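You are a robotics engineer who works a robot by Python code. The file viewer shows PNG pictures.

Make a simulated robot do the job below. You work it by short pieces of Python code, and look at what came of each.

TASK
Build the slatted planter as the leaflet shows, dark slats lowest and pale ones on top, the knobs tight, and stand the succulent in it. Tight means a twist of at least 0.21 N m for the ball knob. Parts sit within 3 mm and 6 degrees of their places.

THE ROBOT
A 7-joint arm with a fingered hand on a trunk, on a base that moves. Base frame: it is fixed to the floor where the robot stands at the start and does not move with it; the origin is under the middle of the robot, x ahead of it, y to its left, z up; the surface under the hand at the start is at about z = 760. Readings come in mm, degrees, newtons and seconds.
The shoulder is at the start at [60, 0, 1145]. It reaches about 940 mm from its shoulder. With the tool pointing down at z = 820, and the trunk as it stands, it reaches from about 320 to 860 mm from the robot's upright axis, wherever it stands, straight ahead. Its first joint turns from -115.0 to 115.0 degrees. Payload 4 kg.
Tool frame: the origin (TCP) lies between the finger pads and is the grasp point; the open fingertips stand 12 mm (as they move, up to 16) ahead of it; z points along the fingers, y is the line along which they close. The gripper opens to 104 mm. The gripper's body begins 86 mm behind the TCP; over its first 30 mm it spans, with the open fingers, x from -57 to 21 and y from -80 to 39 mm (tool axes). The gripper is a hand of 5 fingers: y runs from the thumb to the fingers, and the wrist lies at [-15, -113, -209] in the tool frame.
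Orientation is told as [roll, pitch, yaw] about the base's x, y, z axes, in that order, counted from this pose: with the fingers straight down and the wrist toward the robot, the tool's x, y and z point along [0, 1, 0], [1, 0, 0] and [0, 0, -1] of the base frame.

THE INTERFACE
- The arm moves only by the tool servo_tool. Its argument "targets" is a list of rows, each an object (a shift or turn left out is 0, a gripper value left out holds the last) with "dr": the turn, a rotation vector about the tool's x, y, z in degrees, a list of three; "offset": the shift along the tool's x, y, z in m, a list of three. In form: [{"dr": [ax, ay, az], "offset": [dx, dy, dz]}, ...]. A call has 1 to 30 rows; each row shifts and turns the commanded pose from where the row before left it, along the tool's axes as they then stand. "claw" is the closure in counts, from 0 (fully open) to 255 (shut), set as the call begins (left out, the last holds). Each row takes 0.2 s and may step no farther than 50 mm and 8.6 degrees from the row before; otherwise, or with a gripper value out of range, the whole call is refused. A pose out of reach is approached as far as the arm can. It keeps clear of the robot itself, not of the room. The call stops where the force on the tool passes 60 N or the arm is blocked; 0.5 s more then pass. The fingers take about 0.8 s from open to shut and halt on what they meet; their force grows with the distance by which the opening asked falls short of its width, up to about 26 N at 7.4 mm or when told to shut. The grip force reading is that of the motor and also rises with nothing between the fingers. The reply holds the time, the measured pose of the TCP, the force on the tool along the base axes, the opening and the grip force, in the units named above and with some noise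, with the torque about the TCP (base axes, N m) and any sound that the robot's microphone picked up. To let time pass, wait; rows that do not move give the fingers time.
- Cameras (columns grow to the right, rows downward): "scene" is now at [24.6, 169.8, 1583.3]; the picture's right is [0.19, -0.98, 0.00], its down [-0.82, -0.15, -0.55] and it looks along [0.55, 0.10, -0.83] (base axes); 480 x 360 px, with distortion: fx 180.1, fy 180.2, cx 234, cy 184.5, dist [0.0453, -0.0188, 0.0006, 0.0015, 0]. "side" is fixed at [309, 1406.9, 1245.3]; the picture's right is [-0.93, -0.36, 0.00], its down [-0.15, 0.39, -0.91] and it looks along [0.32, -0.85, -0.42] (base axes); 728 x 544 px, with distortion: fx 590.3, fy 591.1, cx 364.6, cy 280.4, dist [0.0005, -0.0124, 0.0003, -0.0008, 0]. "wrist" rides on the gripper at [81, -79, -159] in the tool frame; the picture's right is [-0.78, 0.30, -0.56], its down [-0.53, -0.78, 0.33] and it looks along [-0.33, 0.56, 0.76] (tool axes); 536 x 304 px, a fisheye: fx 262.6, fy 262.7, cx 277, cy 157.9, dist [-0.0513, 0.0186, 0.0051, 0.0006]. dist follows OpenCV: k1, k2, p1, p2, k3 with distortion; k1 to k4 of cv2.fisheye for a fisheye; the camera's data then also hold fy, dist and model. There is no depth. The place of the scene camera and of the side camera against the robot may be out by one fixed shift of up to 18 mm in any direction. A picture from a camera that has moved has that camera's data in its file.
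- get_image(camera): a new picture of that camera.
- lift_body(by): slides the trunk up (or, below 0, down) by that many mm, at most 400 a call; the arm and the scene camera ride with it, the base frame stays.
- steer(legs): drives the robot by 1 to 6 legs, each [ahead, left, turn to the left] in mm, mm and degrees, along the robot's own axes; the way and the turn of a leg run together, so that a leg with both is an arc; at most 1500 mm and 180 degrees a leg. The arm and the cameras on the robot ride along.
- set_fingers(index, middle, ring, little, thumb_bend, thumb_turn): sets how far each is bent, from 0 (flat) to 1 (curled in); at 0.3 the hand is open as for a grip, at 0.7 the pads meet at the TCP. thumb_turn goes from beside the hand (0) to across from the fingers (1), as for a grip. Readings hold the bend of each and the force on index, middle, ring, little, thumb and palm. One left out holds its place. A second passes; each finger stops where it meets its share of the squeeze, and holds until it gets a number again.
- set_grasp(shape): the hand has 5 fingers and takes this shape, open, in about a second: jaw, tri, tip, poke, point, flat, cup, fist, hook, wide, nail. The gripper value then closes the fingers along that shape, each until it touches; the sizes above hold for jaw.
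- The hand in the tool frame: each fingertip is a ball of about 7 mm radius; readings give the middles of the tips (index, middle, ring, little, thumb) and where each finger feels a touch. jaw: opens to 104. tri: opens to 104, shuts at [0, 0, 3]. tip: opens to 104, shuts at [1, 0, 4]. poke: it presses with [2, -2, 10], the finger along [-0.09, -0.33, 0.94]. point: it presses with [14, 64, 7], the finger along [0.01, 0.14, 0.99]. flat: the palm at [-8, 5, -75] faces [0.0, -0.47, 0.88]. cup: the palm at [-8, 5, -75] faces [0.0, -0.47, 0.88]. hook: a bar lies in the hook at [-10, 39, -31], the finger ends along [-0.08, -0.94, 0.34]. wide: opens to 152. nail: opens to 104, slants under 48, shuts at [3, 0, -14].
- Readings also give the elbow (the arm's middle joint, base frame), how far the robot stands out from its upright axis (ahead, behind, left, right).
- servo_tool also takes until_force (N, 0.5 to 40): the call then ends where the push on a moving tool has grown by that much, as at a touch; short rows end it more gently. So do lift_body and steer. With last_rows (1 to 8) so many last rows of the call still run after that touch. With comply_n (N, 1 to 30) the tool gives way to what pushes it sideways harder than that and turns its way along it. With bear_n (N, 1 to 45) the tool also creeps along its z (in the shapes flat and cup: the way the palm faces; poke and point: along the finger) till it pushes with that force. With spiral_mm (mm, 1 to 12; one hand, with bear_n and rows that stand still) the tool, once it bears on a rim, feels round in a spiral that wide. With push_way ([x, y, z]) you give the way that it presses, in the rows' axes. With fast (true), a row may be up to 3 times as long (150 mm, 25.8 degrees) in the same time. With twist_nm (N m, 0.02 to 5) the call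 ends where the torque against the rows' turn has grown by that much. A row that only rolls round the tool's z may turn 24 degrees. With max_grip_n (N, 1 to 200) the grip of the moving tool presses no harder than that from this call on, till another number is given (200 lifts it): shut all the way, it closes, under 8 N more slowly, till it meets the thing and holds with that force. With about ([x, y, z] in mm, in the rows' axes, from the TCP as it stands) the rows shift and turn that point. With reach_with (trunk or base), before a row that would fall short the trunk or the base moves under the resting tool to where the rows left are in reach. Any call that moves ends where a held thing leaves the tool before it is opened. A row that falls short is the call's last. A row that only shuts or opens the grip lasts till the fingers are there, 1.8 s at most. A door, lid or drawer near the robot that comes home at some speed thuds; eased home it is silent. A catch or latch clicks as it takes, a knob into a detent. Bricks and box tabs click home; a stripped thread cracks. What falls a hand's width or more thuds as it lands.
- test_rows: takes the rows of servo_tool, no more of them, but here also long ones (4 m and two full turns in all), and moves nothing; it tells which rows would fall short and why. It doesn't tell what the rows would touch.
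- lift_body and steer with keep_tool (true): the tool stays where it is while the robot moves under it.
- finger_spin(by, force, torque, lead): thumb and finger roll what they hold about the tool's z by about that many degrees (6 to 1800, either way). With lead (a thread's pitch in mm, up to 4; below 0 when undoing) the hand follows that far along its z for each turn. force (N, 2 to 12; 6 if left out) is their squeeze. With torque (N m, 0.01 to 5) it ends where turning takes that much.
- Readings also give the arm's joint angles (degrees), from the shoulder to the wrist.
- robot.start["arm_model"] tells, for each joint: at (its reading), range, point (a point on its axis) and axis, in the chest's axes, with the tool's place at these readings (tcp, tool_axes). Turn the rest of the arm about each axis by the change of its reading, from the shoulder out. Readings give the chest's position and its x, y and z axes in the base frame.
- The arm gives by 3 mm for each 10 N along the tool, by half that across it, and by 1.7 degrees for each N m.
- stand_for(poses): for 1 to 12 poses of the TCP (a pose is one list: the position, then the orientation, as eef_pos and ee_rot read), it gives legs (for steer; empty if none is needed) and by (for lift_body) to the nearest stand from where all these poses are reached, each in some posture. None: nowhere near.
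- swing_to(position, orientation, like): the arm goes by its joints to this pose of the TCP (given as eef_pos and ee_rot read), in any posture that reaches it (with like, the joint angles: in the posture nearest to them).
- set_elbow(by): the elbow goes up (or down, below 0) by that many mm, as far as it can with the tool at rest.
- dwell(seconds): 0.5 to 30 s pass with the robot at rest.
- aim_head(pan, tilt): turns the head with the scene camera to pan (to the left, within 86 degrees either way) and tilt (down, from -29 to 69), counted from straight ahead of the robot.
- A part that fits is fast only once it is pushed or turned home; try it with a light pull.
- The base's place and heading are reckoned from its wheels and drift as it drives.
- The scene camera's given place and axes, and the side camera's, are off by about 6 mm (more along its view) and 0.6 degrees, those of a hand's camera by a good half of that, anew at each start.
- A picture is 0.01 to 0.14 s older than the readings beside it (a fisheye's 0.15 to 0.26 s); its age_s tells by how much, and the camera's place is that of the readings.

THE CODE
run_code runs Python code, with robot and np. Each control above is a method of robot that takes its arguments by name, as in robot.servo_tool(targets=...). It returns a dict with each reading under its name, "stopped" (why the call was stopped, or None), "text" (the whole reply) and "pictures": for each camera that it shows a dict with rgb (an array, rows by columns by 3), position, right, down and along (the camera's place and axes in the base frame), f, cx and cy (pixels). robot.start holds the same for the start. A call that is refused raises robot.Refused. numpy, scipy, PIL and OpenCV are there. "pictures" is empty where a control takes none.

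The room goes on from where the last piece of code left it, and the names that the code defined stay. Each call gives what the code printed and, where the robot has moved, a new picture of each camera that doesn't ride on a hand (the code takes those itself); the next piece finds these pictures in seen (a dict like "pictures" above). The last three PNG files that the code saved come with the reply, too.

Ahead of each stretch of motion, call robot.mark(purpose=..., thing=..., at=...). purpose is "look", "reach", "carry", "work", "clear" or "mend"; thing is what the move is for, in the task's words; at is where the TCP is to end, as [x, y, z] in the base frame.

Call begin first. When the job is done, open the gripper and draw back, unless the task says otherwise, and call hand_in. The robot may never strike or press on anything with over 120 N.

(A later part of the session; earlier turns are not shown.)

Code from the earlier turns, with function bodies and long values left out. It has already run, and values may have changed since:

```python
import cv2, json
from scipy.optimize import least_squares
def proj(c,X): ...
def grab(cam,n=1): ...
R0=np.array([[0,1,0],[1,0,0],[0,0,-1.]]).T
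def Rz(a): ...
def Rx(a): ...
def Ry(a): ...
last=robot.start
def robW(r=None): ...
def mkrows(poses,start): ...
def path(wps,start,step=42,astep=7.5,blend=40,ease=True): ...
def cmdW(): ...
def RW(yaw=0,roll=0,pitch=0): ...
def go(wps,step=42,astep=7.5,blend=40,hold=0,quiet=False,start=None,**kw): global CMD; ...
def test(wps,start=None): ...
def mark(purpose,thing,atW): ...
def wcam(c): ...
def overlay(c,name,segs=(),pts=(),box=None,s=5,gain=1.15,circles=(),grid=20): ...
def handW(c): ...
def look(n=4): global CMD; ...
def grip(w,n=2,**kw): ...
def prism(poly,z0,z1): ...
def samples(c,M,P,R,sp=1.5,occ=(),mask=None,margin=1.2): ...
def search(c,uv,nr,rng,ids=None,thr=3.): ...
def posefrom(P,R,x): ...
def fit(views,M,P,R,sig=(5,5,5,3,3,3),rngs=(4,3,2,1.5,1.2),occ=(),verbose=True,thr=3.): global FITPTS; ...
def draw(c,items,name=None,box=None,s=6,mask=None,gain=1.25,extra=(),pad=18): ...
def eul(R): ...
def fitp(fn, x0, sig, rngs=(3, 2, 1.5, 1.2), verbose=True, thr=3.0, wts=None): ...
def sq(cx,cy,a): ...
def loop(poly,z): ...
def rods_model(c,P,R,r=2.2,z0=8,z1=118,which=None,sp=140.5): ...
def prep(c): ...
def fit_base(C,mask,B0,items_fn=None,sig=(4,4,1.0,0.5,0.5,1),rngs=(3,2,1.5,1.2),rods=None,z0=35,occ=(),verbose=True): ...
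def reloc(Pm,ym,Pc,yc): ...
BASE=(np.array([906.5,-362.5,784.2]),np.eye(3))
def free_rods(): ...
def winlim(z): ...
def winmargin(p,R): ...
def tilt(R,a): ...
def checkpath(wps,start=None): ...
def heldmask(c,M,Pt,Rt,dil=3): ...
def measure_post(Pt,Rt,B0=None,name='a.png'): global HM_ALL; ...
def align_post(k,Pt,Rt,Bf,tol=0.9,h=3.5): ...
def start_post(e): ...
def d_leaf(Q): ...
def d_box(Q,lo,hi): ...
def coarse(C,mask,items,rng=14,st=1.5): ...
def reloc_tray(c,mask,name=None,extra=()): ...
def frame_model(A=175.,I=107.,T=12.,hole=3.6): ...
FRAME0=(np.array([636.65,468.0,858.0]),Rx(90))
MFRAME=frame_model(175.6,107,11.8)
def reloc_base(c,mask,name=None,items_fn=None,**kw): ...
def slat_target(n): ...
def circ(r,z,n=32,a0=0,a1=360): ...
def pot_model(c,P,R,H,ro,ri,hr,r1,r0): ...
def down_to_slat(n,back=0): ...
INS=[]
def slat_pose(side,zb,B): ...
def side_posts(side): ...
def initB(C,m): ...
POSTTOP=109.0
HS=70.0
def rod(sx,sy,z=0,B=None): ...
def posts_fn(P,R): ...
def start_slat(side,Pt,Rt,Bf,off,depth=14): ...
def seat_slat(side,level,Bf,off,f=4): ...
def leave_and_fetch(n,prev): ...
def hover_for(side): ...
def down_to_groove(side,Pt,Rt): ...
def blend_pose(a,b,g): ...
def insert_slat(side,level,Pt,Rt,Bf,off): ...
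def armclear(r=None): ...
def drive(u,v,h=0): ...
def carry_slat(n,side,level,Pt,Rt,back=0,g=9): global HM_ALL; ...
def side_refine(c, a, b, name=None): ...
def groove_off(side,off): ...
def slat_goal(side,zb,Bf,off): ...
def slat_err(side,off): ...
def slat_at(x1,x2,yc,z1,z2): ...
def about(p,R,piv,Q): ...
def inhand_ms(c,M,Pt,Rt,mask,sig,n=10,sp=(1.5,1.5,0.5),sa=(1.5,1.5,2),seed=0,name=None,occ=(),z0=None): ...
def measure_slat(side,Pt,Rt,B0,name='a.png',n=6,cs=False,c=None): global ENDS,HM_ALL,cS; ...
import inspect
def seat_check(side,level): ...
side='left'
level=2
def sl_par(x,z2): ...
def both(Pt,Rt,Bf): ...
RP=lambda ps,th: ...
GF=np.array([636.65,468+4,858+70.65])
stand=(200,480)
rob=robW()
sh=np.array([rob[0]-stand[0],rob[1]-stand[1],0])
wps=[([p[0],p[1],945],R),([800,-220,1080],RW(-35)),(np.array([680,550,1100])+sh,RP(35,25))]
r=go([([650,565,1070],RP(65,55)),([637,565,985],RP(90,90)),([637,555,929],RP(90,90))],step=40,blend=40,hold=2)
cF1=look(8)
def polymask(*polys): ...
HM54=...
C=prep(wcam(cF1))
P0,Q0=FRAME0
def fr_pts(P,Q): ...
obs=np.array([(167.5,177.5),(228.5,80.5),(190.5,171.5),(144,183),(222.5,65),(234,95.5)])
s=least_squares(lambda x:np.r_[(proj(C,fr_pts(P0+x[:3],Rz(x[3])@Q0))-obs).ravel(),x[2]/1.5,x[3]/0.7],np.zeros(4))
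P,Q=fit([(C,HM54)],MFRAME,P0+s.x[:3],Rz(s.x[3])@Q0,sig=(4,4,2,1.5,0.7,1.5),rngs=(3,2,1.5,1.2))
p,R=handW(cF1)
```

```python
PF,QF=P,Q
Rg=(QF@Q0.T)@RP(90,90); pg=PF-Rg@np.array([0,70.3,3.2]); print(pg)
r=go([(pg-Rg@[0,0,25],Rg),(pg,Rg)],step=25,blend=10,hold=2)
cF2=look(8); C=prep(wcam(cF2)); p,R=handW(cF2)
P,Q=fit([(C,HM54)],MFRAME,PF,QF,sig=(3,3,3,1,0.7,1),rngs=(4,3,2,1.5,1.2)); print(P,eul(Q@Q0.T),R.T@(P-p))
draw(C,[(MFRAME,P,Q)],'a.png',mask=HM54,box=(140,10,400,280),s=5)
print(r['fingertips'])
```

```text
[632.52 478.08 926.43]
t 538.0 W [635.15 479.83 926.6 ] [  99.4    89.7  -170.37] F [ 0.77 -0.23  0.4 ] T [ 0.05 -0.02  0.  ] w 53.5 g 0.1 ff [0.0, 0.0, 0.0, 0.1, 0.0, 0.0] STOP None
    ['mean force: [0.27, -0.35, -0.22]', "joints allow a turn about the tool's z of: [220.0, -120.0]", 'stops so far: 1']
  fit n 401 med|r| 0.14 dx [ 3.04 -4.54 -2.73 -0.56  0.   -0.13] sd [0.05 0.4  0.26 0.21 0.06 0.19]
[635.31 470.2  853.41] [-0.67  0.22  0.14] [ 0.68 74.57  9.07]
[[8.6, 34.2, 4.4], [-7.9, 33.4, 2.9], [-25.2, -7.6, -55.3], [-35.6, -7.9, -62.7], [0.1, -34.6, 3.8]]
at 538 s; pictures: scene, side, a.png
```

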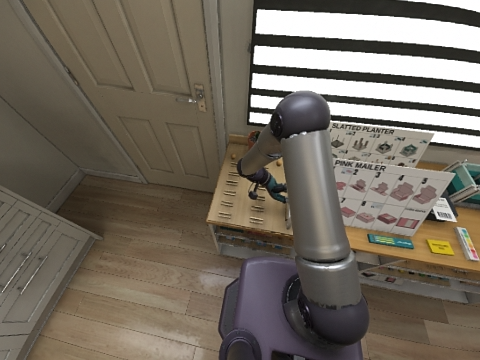

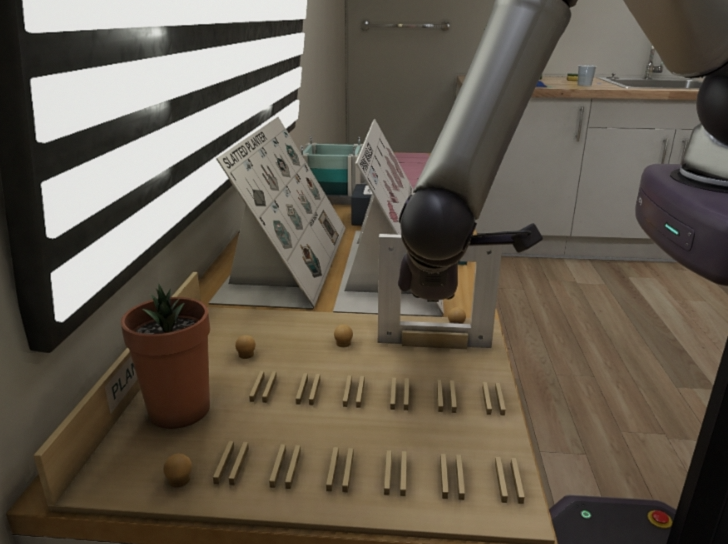

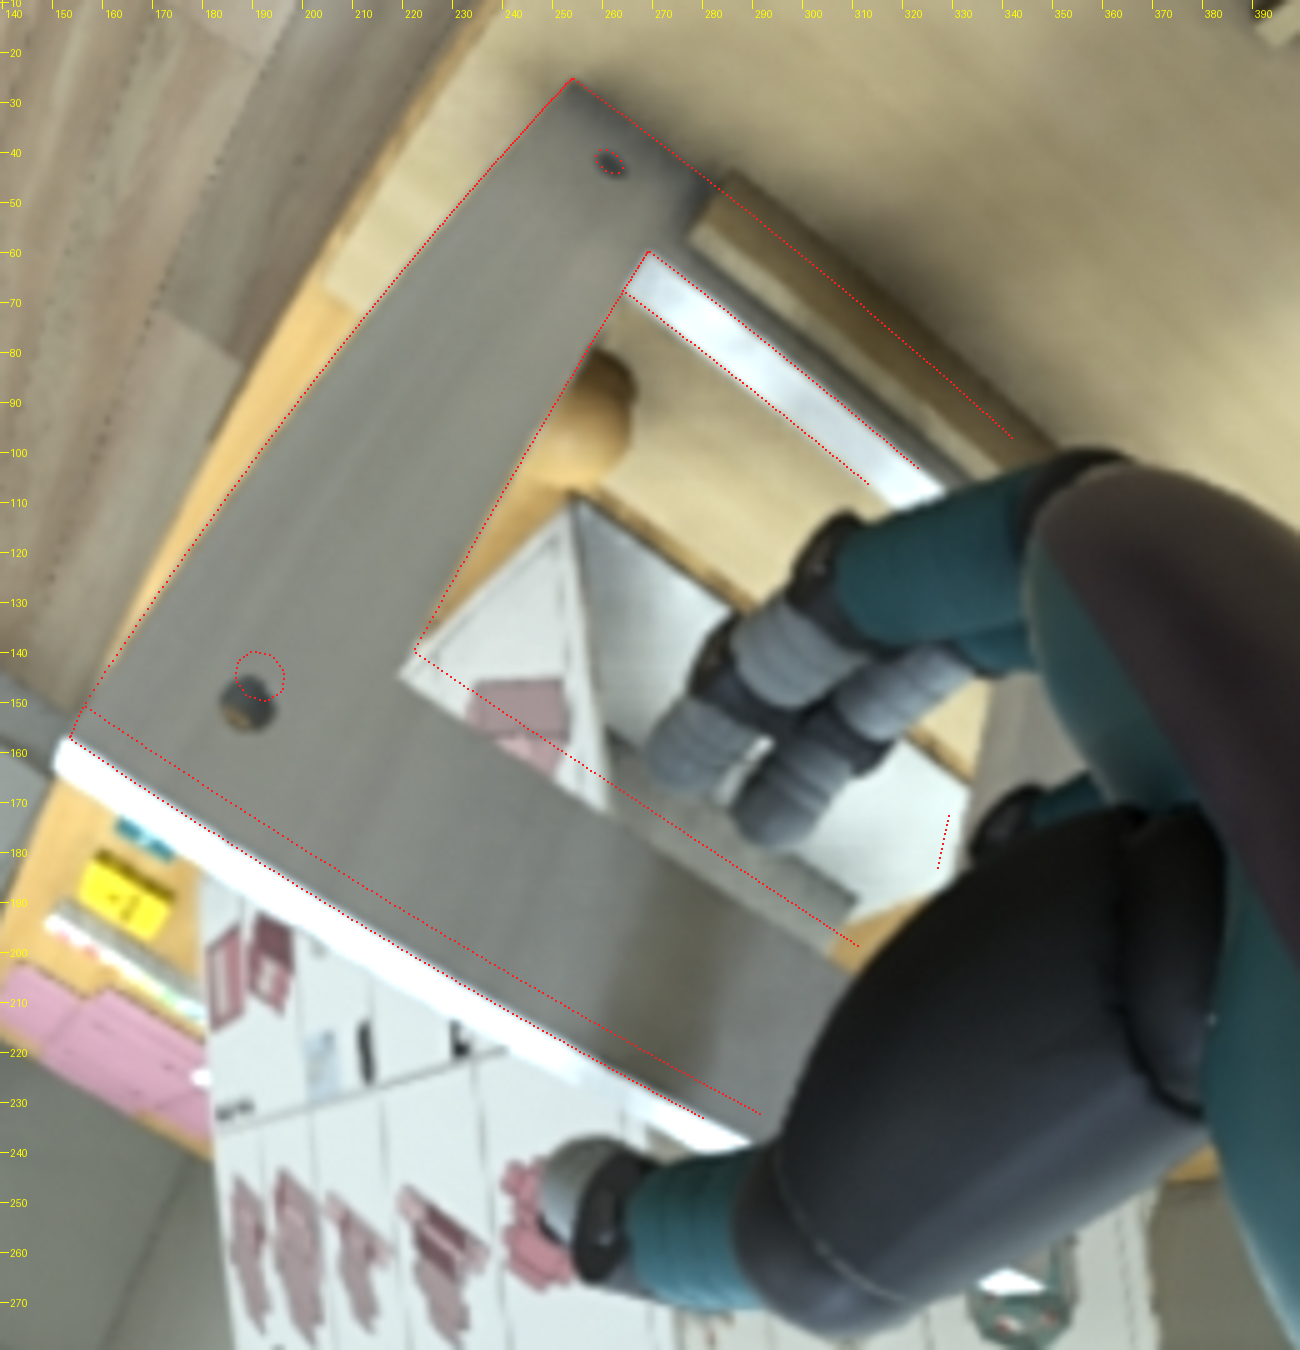

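```python
obs=np.array([(189,150),(261.5,42),(219,144.5),(153,157),(254,25),(269.5,60)])
s=least_squares(lambda x:np.r_[(proj(C,fr_pts(*posefrom(PF,QF,x)))-obs).ravel(),x[3:]/0.7],np.zeros(6)); print(s.x,s.fun.round(1))
P,Q=fit([(C,HM54)],MFRAME,*posefrom(PF,QF,s.x),sig=(3,3,3,1,0.7,1),rngs=(2,1.5,1.2)); print(P,eul(Q@Q0.T),R.T@(P-p))
draw(C,[(MFRAME,P,Q)],'a.png',mask=HM54,box=(140,10,400,280),s=5)
print('bar centre in tool',R.T@(P+Q@[0,70.65,0]-p))
```

```text
[ 3.   -2.45  1.97  0.48  0.08  0.01] [-0.1 -0.  -0.   0.3  1.   0.1 -0.5 -0.3 -0.1 -0.3 -0.3  0.4  0.7  0.1  0. ]
  fit n 535 med|r| 0.24 dx [ 0.11 -0.52 -0.34  0.83 -0.13  0.31] sd [0.05 0.26 0.19 0.13 0.06 0.18]
[635.38 471.77 857.77] [1.19 0.16 0.59] [ 0.63 70.22  7.5 ]
bar centre in tool [ 0.78 -0.42  8.93]
at 538 s; pictures: a.png
```

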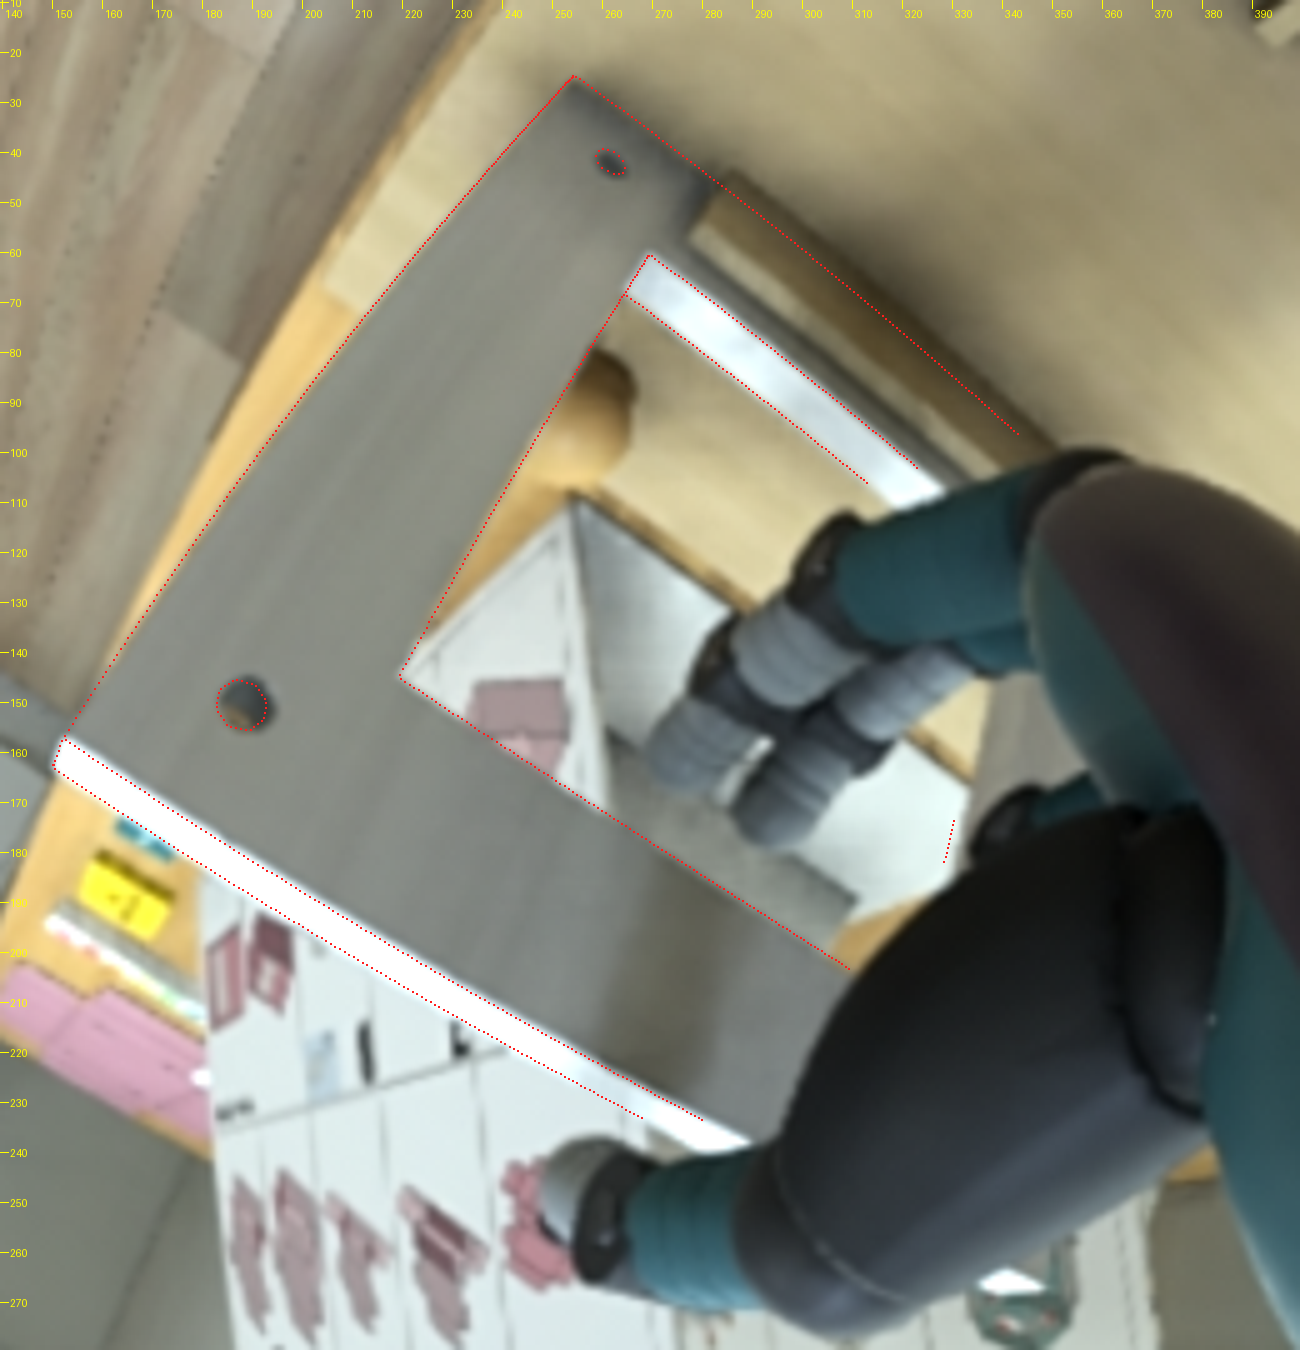

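```python
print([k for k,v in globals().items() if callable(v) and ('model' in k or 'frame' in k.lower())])
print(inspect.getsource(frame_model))
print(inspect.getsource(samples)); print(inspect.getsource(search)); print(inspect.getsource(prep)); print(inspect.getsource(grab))
overlay(C,'a.png',box=(175,135,205,165),s=24); overlay(C,'b.png',box=(248,28,276,56),s=24)
```

```text
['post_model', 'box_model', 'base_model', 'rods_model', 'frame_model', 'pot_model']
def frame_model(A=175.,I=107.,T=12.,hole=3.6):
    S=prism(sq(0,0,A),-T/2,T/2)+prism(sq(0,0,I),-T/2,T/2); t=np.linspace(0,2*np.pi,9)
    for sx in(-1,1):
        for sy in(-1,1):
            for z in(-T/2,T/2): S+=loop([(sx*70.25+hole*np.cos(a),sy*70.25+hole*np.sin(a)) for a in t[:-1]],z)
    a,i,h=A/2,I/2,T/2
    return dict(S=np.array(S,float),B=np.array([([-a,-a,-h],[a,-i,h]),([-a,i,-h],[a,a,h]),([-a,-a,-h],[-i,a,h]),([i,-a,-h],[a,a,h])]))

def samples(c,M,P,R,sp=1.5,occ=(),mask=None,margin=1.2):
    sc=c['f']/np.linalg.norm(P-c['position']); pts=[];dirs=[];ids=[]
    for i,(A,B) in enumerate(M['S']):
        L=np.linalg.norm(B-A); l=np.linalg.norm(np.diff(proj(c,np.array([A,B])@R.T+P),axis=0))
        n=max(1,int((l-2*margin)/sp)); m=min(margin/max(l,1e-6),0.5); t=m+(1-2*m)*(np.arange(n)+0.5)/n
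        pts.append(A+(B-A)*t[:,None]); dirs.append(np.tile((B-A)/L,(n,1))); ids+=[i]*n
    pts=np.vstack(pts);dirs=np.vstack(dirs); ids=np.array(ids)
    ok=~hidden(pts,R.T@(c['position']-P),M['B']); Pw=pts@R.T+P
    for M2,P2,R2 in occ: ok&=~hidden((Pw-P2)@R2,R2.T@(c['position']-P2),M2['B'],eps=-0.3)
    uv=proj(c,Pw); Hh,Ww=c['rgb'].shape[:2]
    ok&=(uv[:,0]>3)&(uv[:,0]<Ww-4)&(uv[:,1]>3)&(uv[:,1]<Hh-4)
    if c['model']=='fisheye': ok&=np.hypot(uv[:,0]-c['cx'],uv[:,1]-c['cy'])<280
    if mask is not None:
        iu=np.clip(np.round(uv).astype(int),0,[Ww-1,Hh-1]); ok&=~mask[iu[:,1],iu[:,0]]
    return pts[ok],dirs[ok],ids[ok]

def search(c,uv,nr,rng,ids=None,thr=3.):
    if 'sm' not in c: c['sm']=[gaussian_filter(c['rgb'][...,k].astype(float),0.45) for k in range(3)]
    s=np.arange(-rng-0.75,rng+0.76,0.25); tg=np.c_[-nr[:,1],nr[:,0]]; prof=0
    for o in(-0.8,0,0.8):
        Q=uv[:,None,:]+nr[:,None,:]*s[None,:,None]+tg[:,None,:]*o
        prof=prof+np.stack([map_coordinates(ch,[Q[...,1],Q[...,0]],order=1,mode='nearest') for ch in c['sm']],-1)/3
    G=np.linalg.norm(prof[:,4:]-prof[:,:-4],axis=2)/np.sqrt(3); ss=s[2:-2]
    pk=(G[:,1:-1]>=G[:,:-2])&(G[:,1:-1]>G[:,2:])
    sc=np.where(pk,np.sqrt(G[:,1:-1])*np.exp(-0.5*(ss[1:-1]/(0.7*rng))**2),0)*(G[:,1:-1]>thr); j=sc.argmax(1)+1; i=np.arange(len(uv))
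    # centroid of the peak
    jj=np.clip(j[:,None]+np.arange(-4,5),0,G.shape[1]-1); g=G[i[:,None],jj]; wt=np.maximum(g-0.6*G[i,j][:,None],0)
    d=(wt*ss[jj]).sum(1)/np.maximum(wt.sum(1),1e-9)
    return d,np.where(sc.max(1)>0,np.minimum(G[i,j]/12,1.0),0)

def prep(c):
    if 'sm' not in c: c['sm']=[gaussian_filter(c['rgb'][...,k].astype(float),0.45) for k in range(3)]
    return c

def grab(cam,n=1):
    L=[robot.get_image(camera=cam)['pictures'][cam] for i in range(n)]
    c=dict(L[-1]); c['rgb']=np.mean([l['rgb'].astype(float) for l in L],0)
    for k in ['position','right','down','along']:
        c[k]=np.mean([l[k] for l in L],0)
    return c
at 538 s; pictures: a.png, b.png
```

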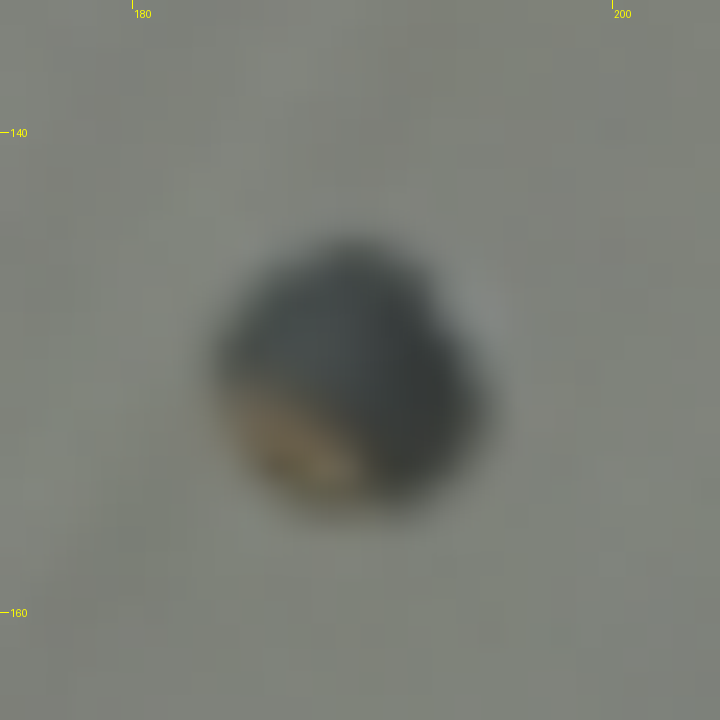

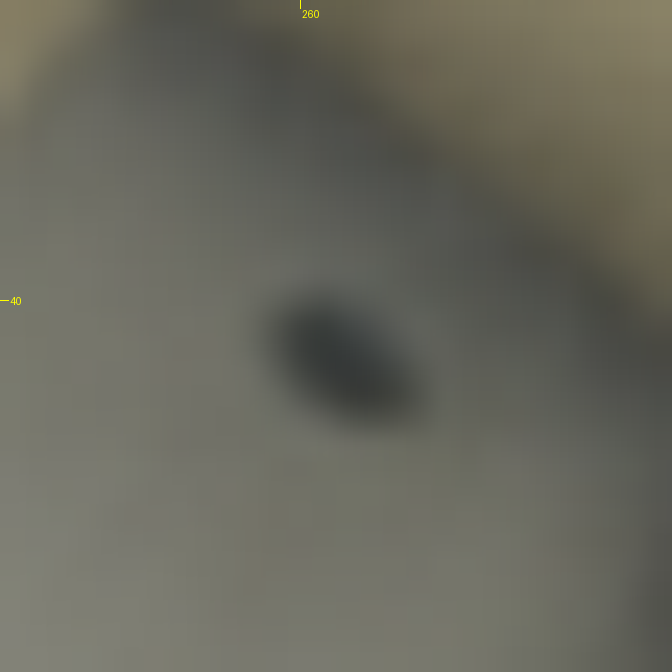

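```python
print(HS)
def frame_model2(A=176.,I=107.,T=12.,hole=3.9,h=70.):
    S=prism(sq(0,0,A),-T/2,T/2)+prism(sq(0,0,I),-T/2,T/2); t=np.linspace(0,2*np.pi,13)
    for sx in(-1,1):
        for sy in(-1,1):
            for z in(-T/2,T/2): S+=loop([(sx*h+hole*np.cos(a),sy*h+hole*np.sin(a)) for a in t[:-1]],z)
    a,i,hh=A/2,I/2,T/2
    return dict(S=np.array(S,float),B=np.array([([-a,-a,-hh],[a,-i,hh]),([-a,i,-hh],[a,a,hh]),([-a,-a,-hh],[-i,a,hh]),([i,-a,-hh],[a,a,hh])]))
C1=prep(wcam(cF1)); C2=C; P2,Q2=P.copy(),Q.copy()
MH1=HM54|polymask([(238,78),(250,70),(310,115),(296,135),(238,95)]); MH2=HM54|polymask([(274,45),(287,38),(360,95),(335,108),(274,58)])
for hh in (70.,):
  def fn(x):
    M=frame_model2(176+x[12],107+x[13],12+x[14],3.9+x[15],hh)
    Pa,Qa=posefrom(P2,Q2,x[:6]); Pb,Qb=posefrom(Pa+[-3,2.5,-1.5],Qa,x[6:12])
    return [(C2,MH2,[(M,Pa,Qa)]),(C1,MH1,[(M,Pb,Qb)])]
  x=fitp(fn,np.zeros(16),[3,3,3,1,0.7,1,2,2,2,0.3,0.3,0.3,2,2,0.4,0.4],rngs=(2.5,2,1.5,1.2))
  V=fn(x); M,Pa,Qa=V[0][2][0]; print(Pa,eul(Qa@Q0.T),'bar',R.T@(Pa+Qa@[0,70.65,0]-p))
draw(C2,V[0][2],'a.png',mask=MH2,box=(140,10,400,280),s=5); draw(C1,V[1][2],'b.png',mask=MH1,box=(130,55,340,280),s=6)
```

```text
70.0
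  fitp n 1023 med|r| 0.1 
   x  [ 0.01  1.9   1.6  -1.24  0.05 -0.36 -0.25 -1.71 -1.54 -0.15 -0.   -0.1  -0.78  1.39  0.22 -0.06] 
   sd [0.14 0.43 0.37 0.16 0.05 0.14 0.07 0.34 0.21 0.16 0.07 0.18 0.31 0.2  0.12 0.12]
[635.39 473.67 859.37] [-0.04  0.22  0.23] bar [ 0.71 -2.04  5.5 ]
at 538 s; pictures: a.png, b.png
```

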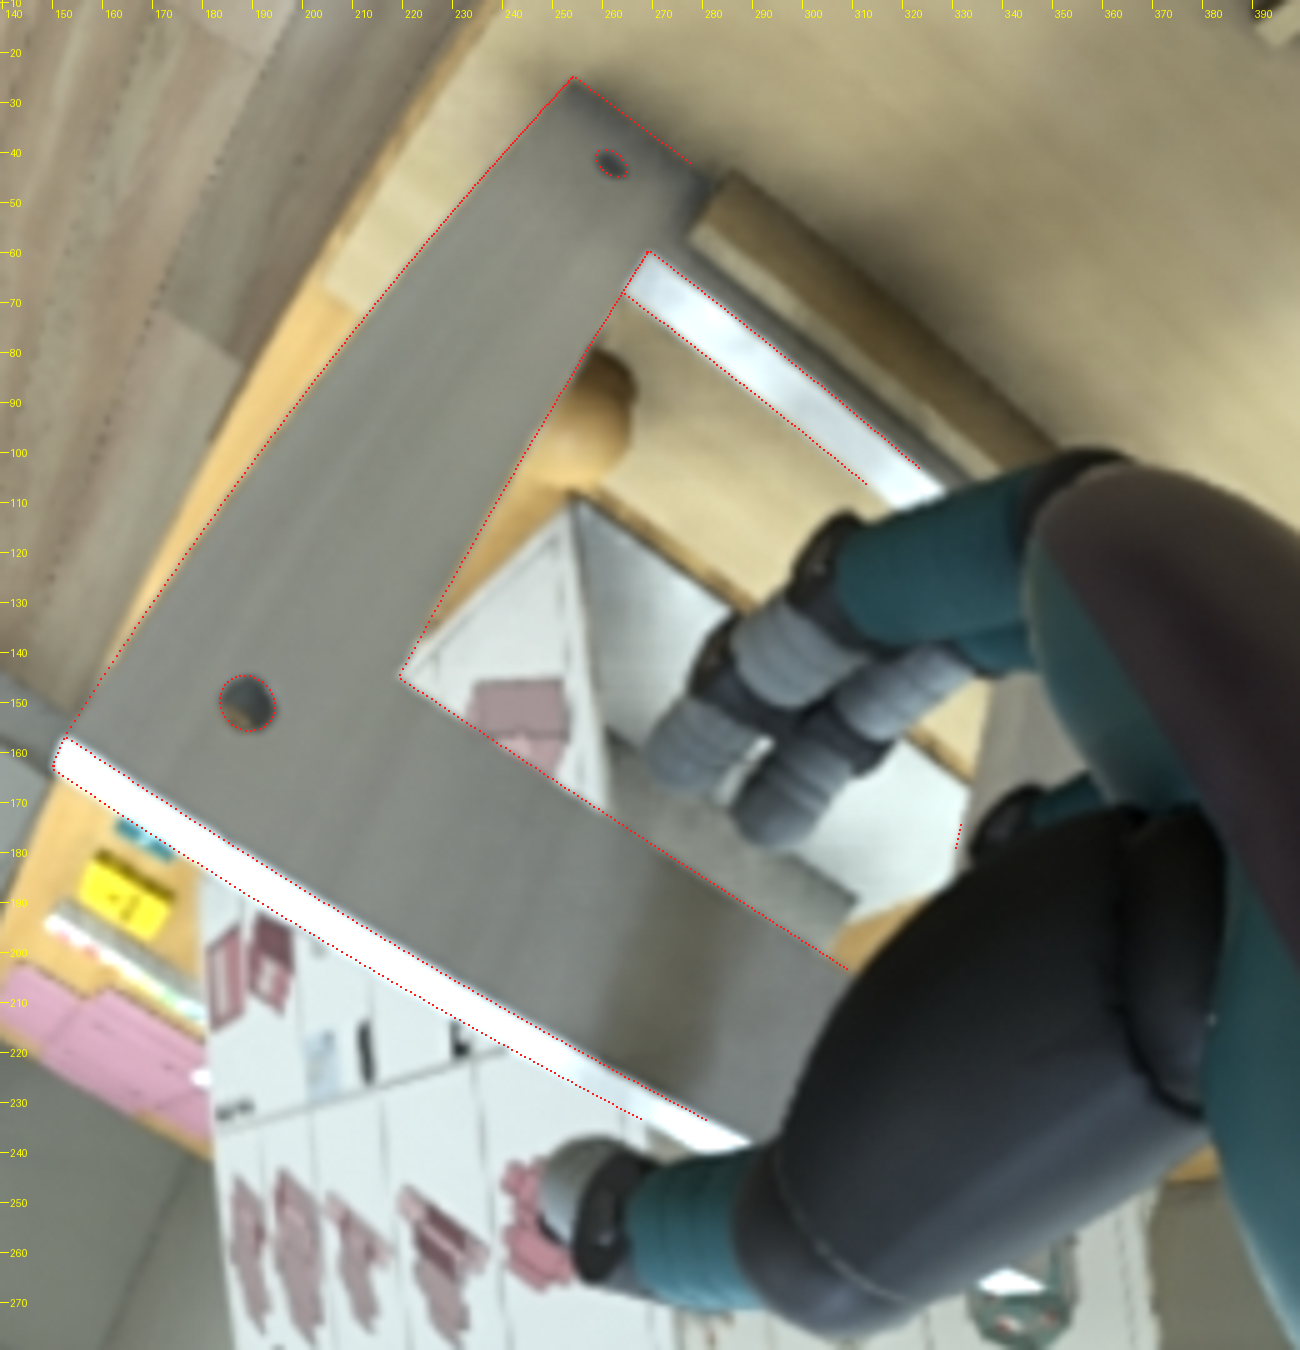

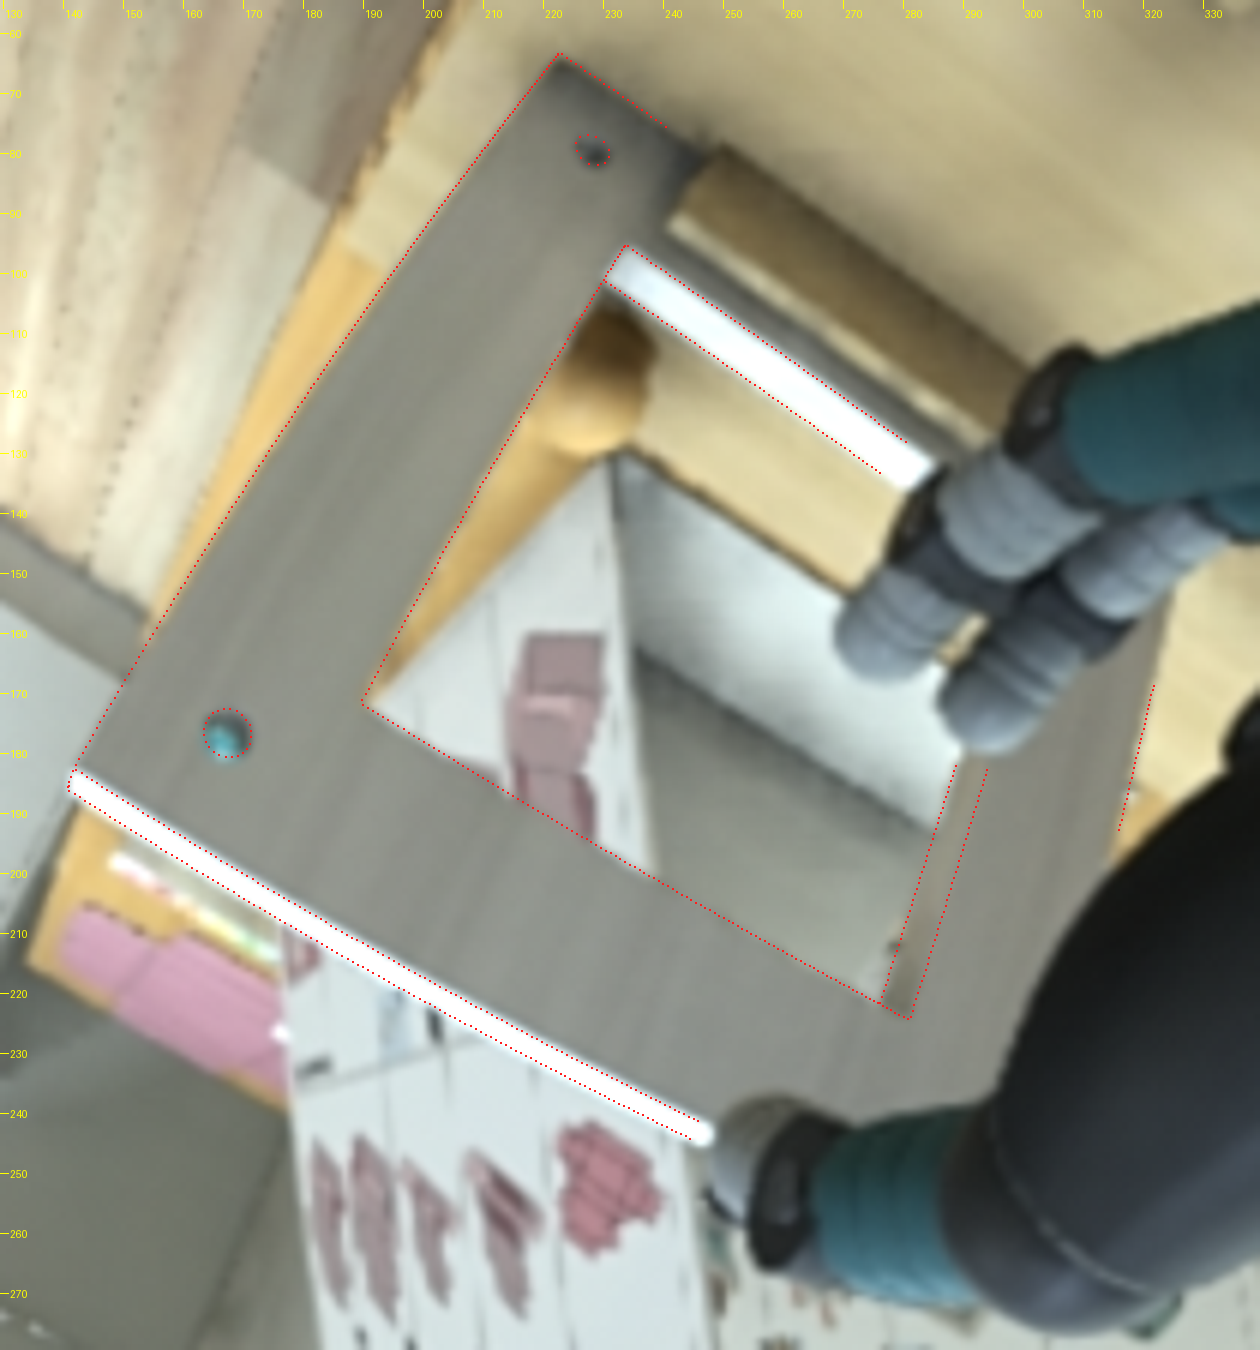

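```python
MF=frame_model2(175.2,108.4,12.1,3.85,70.)
r=go([(p+R@[0.3,-1.2,2.6],R)],step=3,hold=1)
r=grip(None,2,max_grip_n=18); print(r['fingertips']); assert 27<r['width']<37
c=look(6); C=prep(wcam(c)); p,R=handW(c)
HMF=polymask([(262,165),(272,140),(294,115),(345,97),(400,105),(536,170),(536,304),(400,304),(330,275),(285,266),(255,258),(249,235),(256,224),(295,222),(312,198),(335,176),(318,170),(298,190),(282,187),(278,179),(268,178)])
P,Q=fit([(C,HMF|MH2)],MF,Pa,Qa,sig=(3,3,3,1,0.7,1),rngs=(3,2,1.5,1.2)); Pt,Rt=R.T@(P-p),R.T@Q
print('bar',Pt+Rt@[0,70.9,0],eul(Rt@(RP(90,90).T@Q0).T))
draw(C,[(MF,P,Q)],'a.png',mask=HMF,box=(140,10,400,280),s=5)
```

```text
t 538.8 W [634.5  476.84 926.7 ] [ 100.6    89.6  -169.07] F [0.36 0.82 0.2 ] T [-0.02  0.01  0.01] w 53.5 g 0.0 ff [0.1, 0.0, 0.0, 0.0, 0.1, 0.0] STOP None
    ["joints allow a turn about the tool's z of: [220.0, -120.0]", 'stops so far: 1']
t 541.1 W [634.46 476.75 926.7 ] [  96.9    89.7  -172.77] F [-0.17 -0.14 -0.6 ] T [ 0.03 -0.01 -0.02] w 28.7 g 17.9 ff [9.8, 6.8, 0.0, 0.0, 15.5, 0.0] STOP None
    ['mean force: [0.08, 0.01, -0.11]', 'touch: [[8.9, 16.0, 4.0], [-9.1, 15.5, 4.2], -, -, [0.0, -18.3, 3.3]]', "joints allow a turn about the tool's z of: [220.0, -120.0]", 'stops so far: 1']
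[[9.0, 20.3, 3.9], [-9.1, 21.2, 2.4], [-25.0, -7.4, -63.0], [-35.6, -6.8, -68.0], [0.5, -22.8, 2.7]]
  fit n 433 med|r| 0.1 dx [-2.02  1.14 -1.71 -0.21  0.21  0.52] sd [0.05 0.25 0.17 0.11 0.05 0.16]
bar [ 0.38 -1.5   0.92] [ 0.29 -0.6  -0.12]
at 541 s; pictures: scene, side, a.png
```

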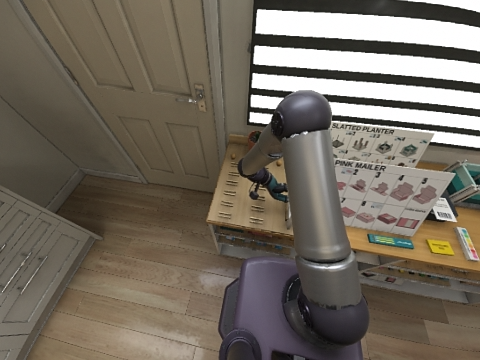

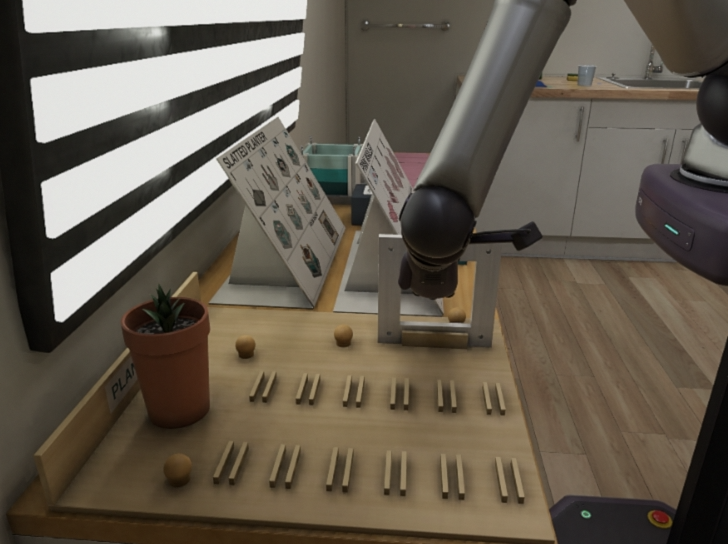

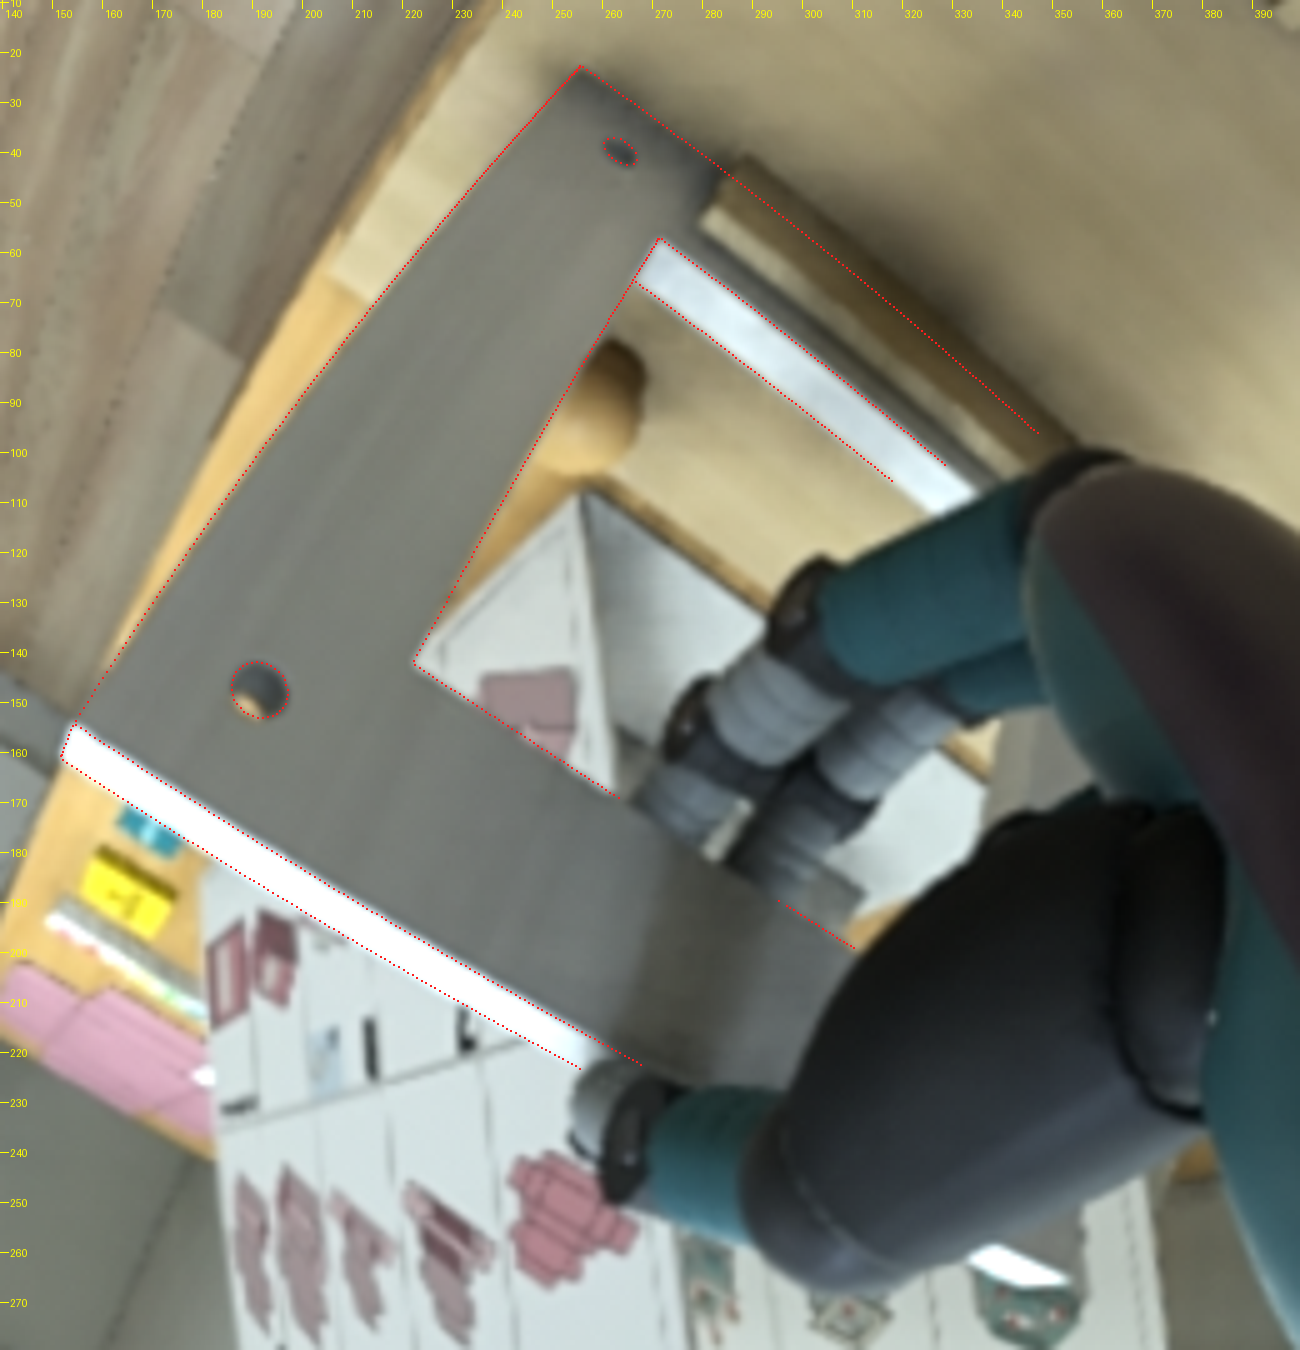

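```python
RT0=R0.T@Rz(-90)   # frame axes in the tool as gripped (nominal)
print((RP(90,90).T@Q0).round(2), RT0.round(2))
RTN=RP(90,90).T@Q0
goal=BASE[0]+[-70.9,0,POSTTOP+6+2]; mark('carry','top frame',goal)
p,R=cmdW()
r=go([(p+[0,0,32],R)],step=12,until_force=6); assert not r['stopped']
r=go([(p+[0,4,55],R),([640,490,1020],RP(62,45))],step=25,astep=6,blend=20,hold=3); print(r['fingertips'])
def frame_inhand(Pt,Rt,name='a.png',rngs=(5,4,3,2,1.5,1.2),c=None,sig=(2,2,2,3,3,3)):
    c=c or look(6); C=prep(wcam(c)); p,R=handW(c); best=None
    for dr in (0,-2,-4,-7,2):
        piv=Pt+Rt@[0,70.9,0]; Rq=Rx(dr)@Rt; Pq=piv+Rx(dr)@(Pt-piv)
        P,Q=fit([(C,HMF)],MF,p+R@Pq,R@Rq,sig=sig,rngs=rngs,verbose=False)
        pts,dirs,ids=samples(C,MF,P,Q,mask=HMF); uv=proj(C,pts@Q.T+P); t=proj(C,(pts+0.1*dirs)@Q.T+P)-uv; t/=np.linalg.norm(t,axis=1,keepdims=True)
        d,w=search(C,uv,np.c_[-t[:,1],t[:,0]],1.2); sc=(w*np.exp(-0.5*(d/0.35)**2)).sum()
        if best is None or sc>best[0]: best=(sc,P,Q,len(d))
    sc,P,Q,nn=best; a,b=R.T@(P-p),R.T@Q
    print('score',round(sc),nn,'bar',a+b@[0,70.9,0],'turn in tool',eul(b@RTN.T))
    if name: draw(C,[(MF,P,Q)],name,mask=HMF,box=(140,10,400,280),s=5)
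    return a,b,c
Pt,Rt,c=frame_inhand(Pt,Rt)
```

```text
[[-1.  0. -0.]
 [ 0. -1. -0.]
 [-0. -0.  1.]] [[-1.  0.  0.]
 [ 0.  1.  0.]
 [ 0.  0. -1.]]
t 543.0 W [635.56 477.03 959.7 ] [  97.9    89.6  -171.87] F [ 0.03 -0.67 -1.3 ] T [ 0.05 -0.   -0.02] w 28.6 g 18.2 ff [9.5, 7.2, 0.0, 0.0, 15.5, 0.0] STOP None
    ['touch: [[10.0, 15.9, 4.1], [-9.4, 16.0, 2.5], -, -, [-0.1, -17.3, 3.6]]', "joints allow a turn about the tool's z of: [230.0, -120.0]", 'stops so far: 1']
t 545.8 W [ 642.03  491.77 1020.7 ] [-0.3  45.3  62.03] F [ 0.58  0.07 -0.8 ] T [-0.02  0.01  0.02] w 28.6 g 17.7 ff [9.3, 7.0, 0.0, 0.0, 15.6, 0.0] STOP None
    ['mean force: [0.02, 0.14, -1.11]', 'touch: [[9.2, 15.4, 3.6], [-8.9, 16.4, 3.4], -, -, [0.1, -17.8, 2.0]]', "joints allow a turn about the tool's z of: [210.0, -100.0]", 'stops so far: 1']
[[9.0, 20.3, 3.9], [-9.1, 21.2, 2.4], [-25.2, -3.0, -65.8], [-36.8, -5.3, -71.1], [-0.7, -23.3, 3.0]]
score 366 540 bar [ 0.23 -1.68  0.44] turn in tool [ 1.41 -0.59 -0.94]
at 546 s; pictures: scene, side, a.png
```

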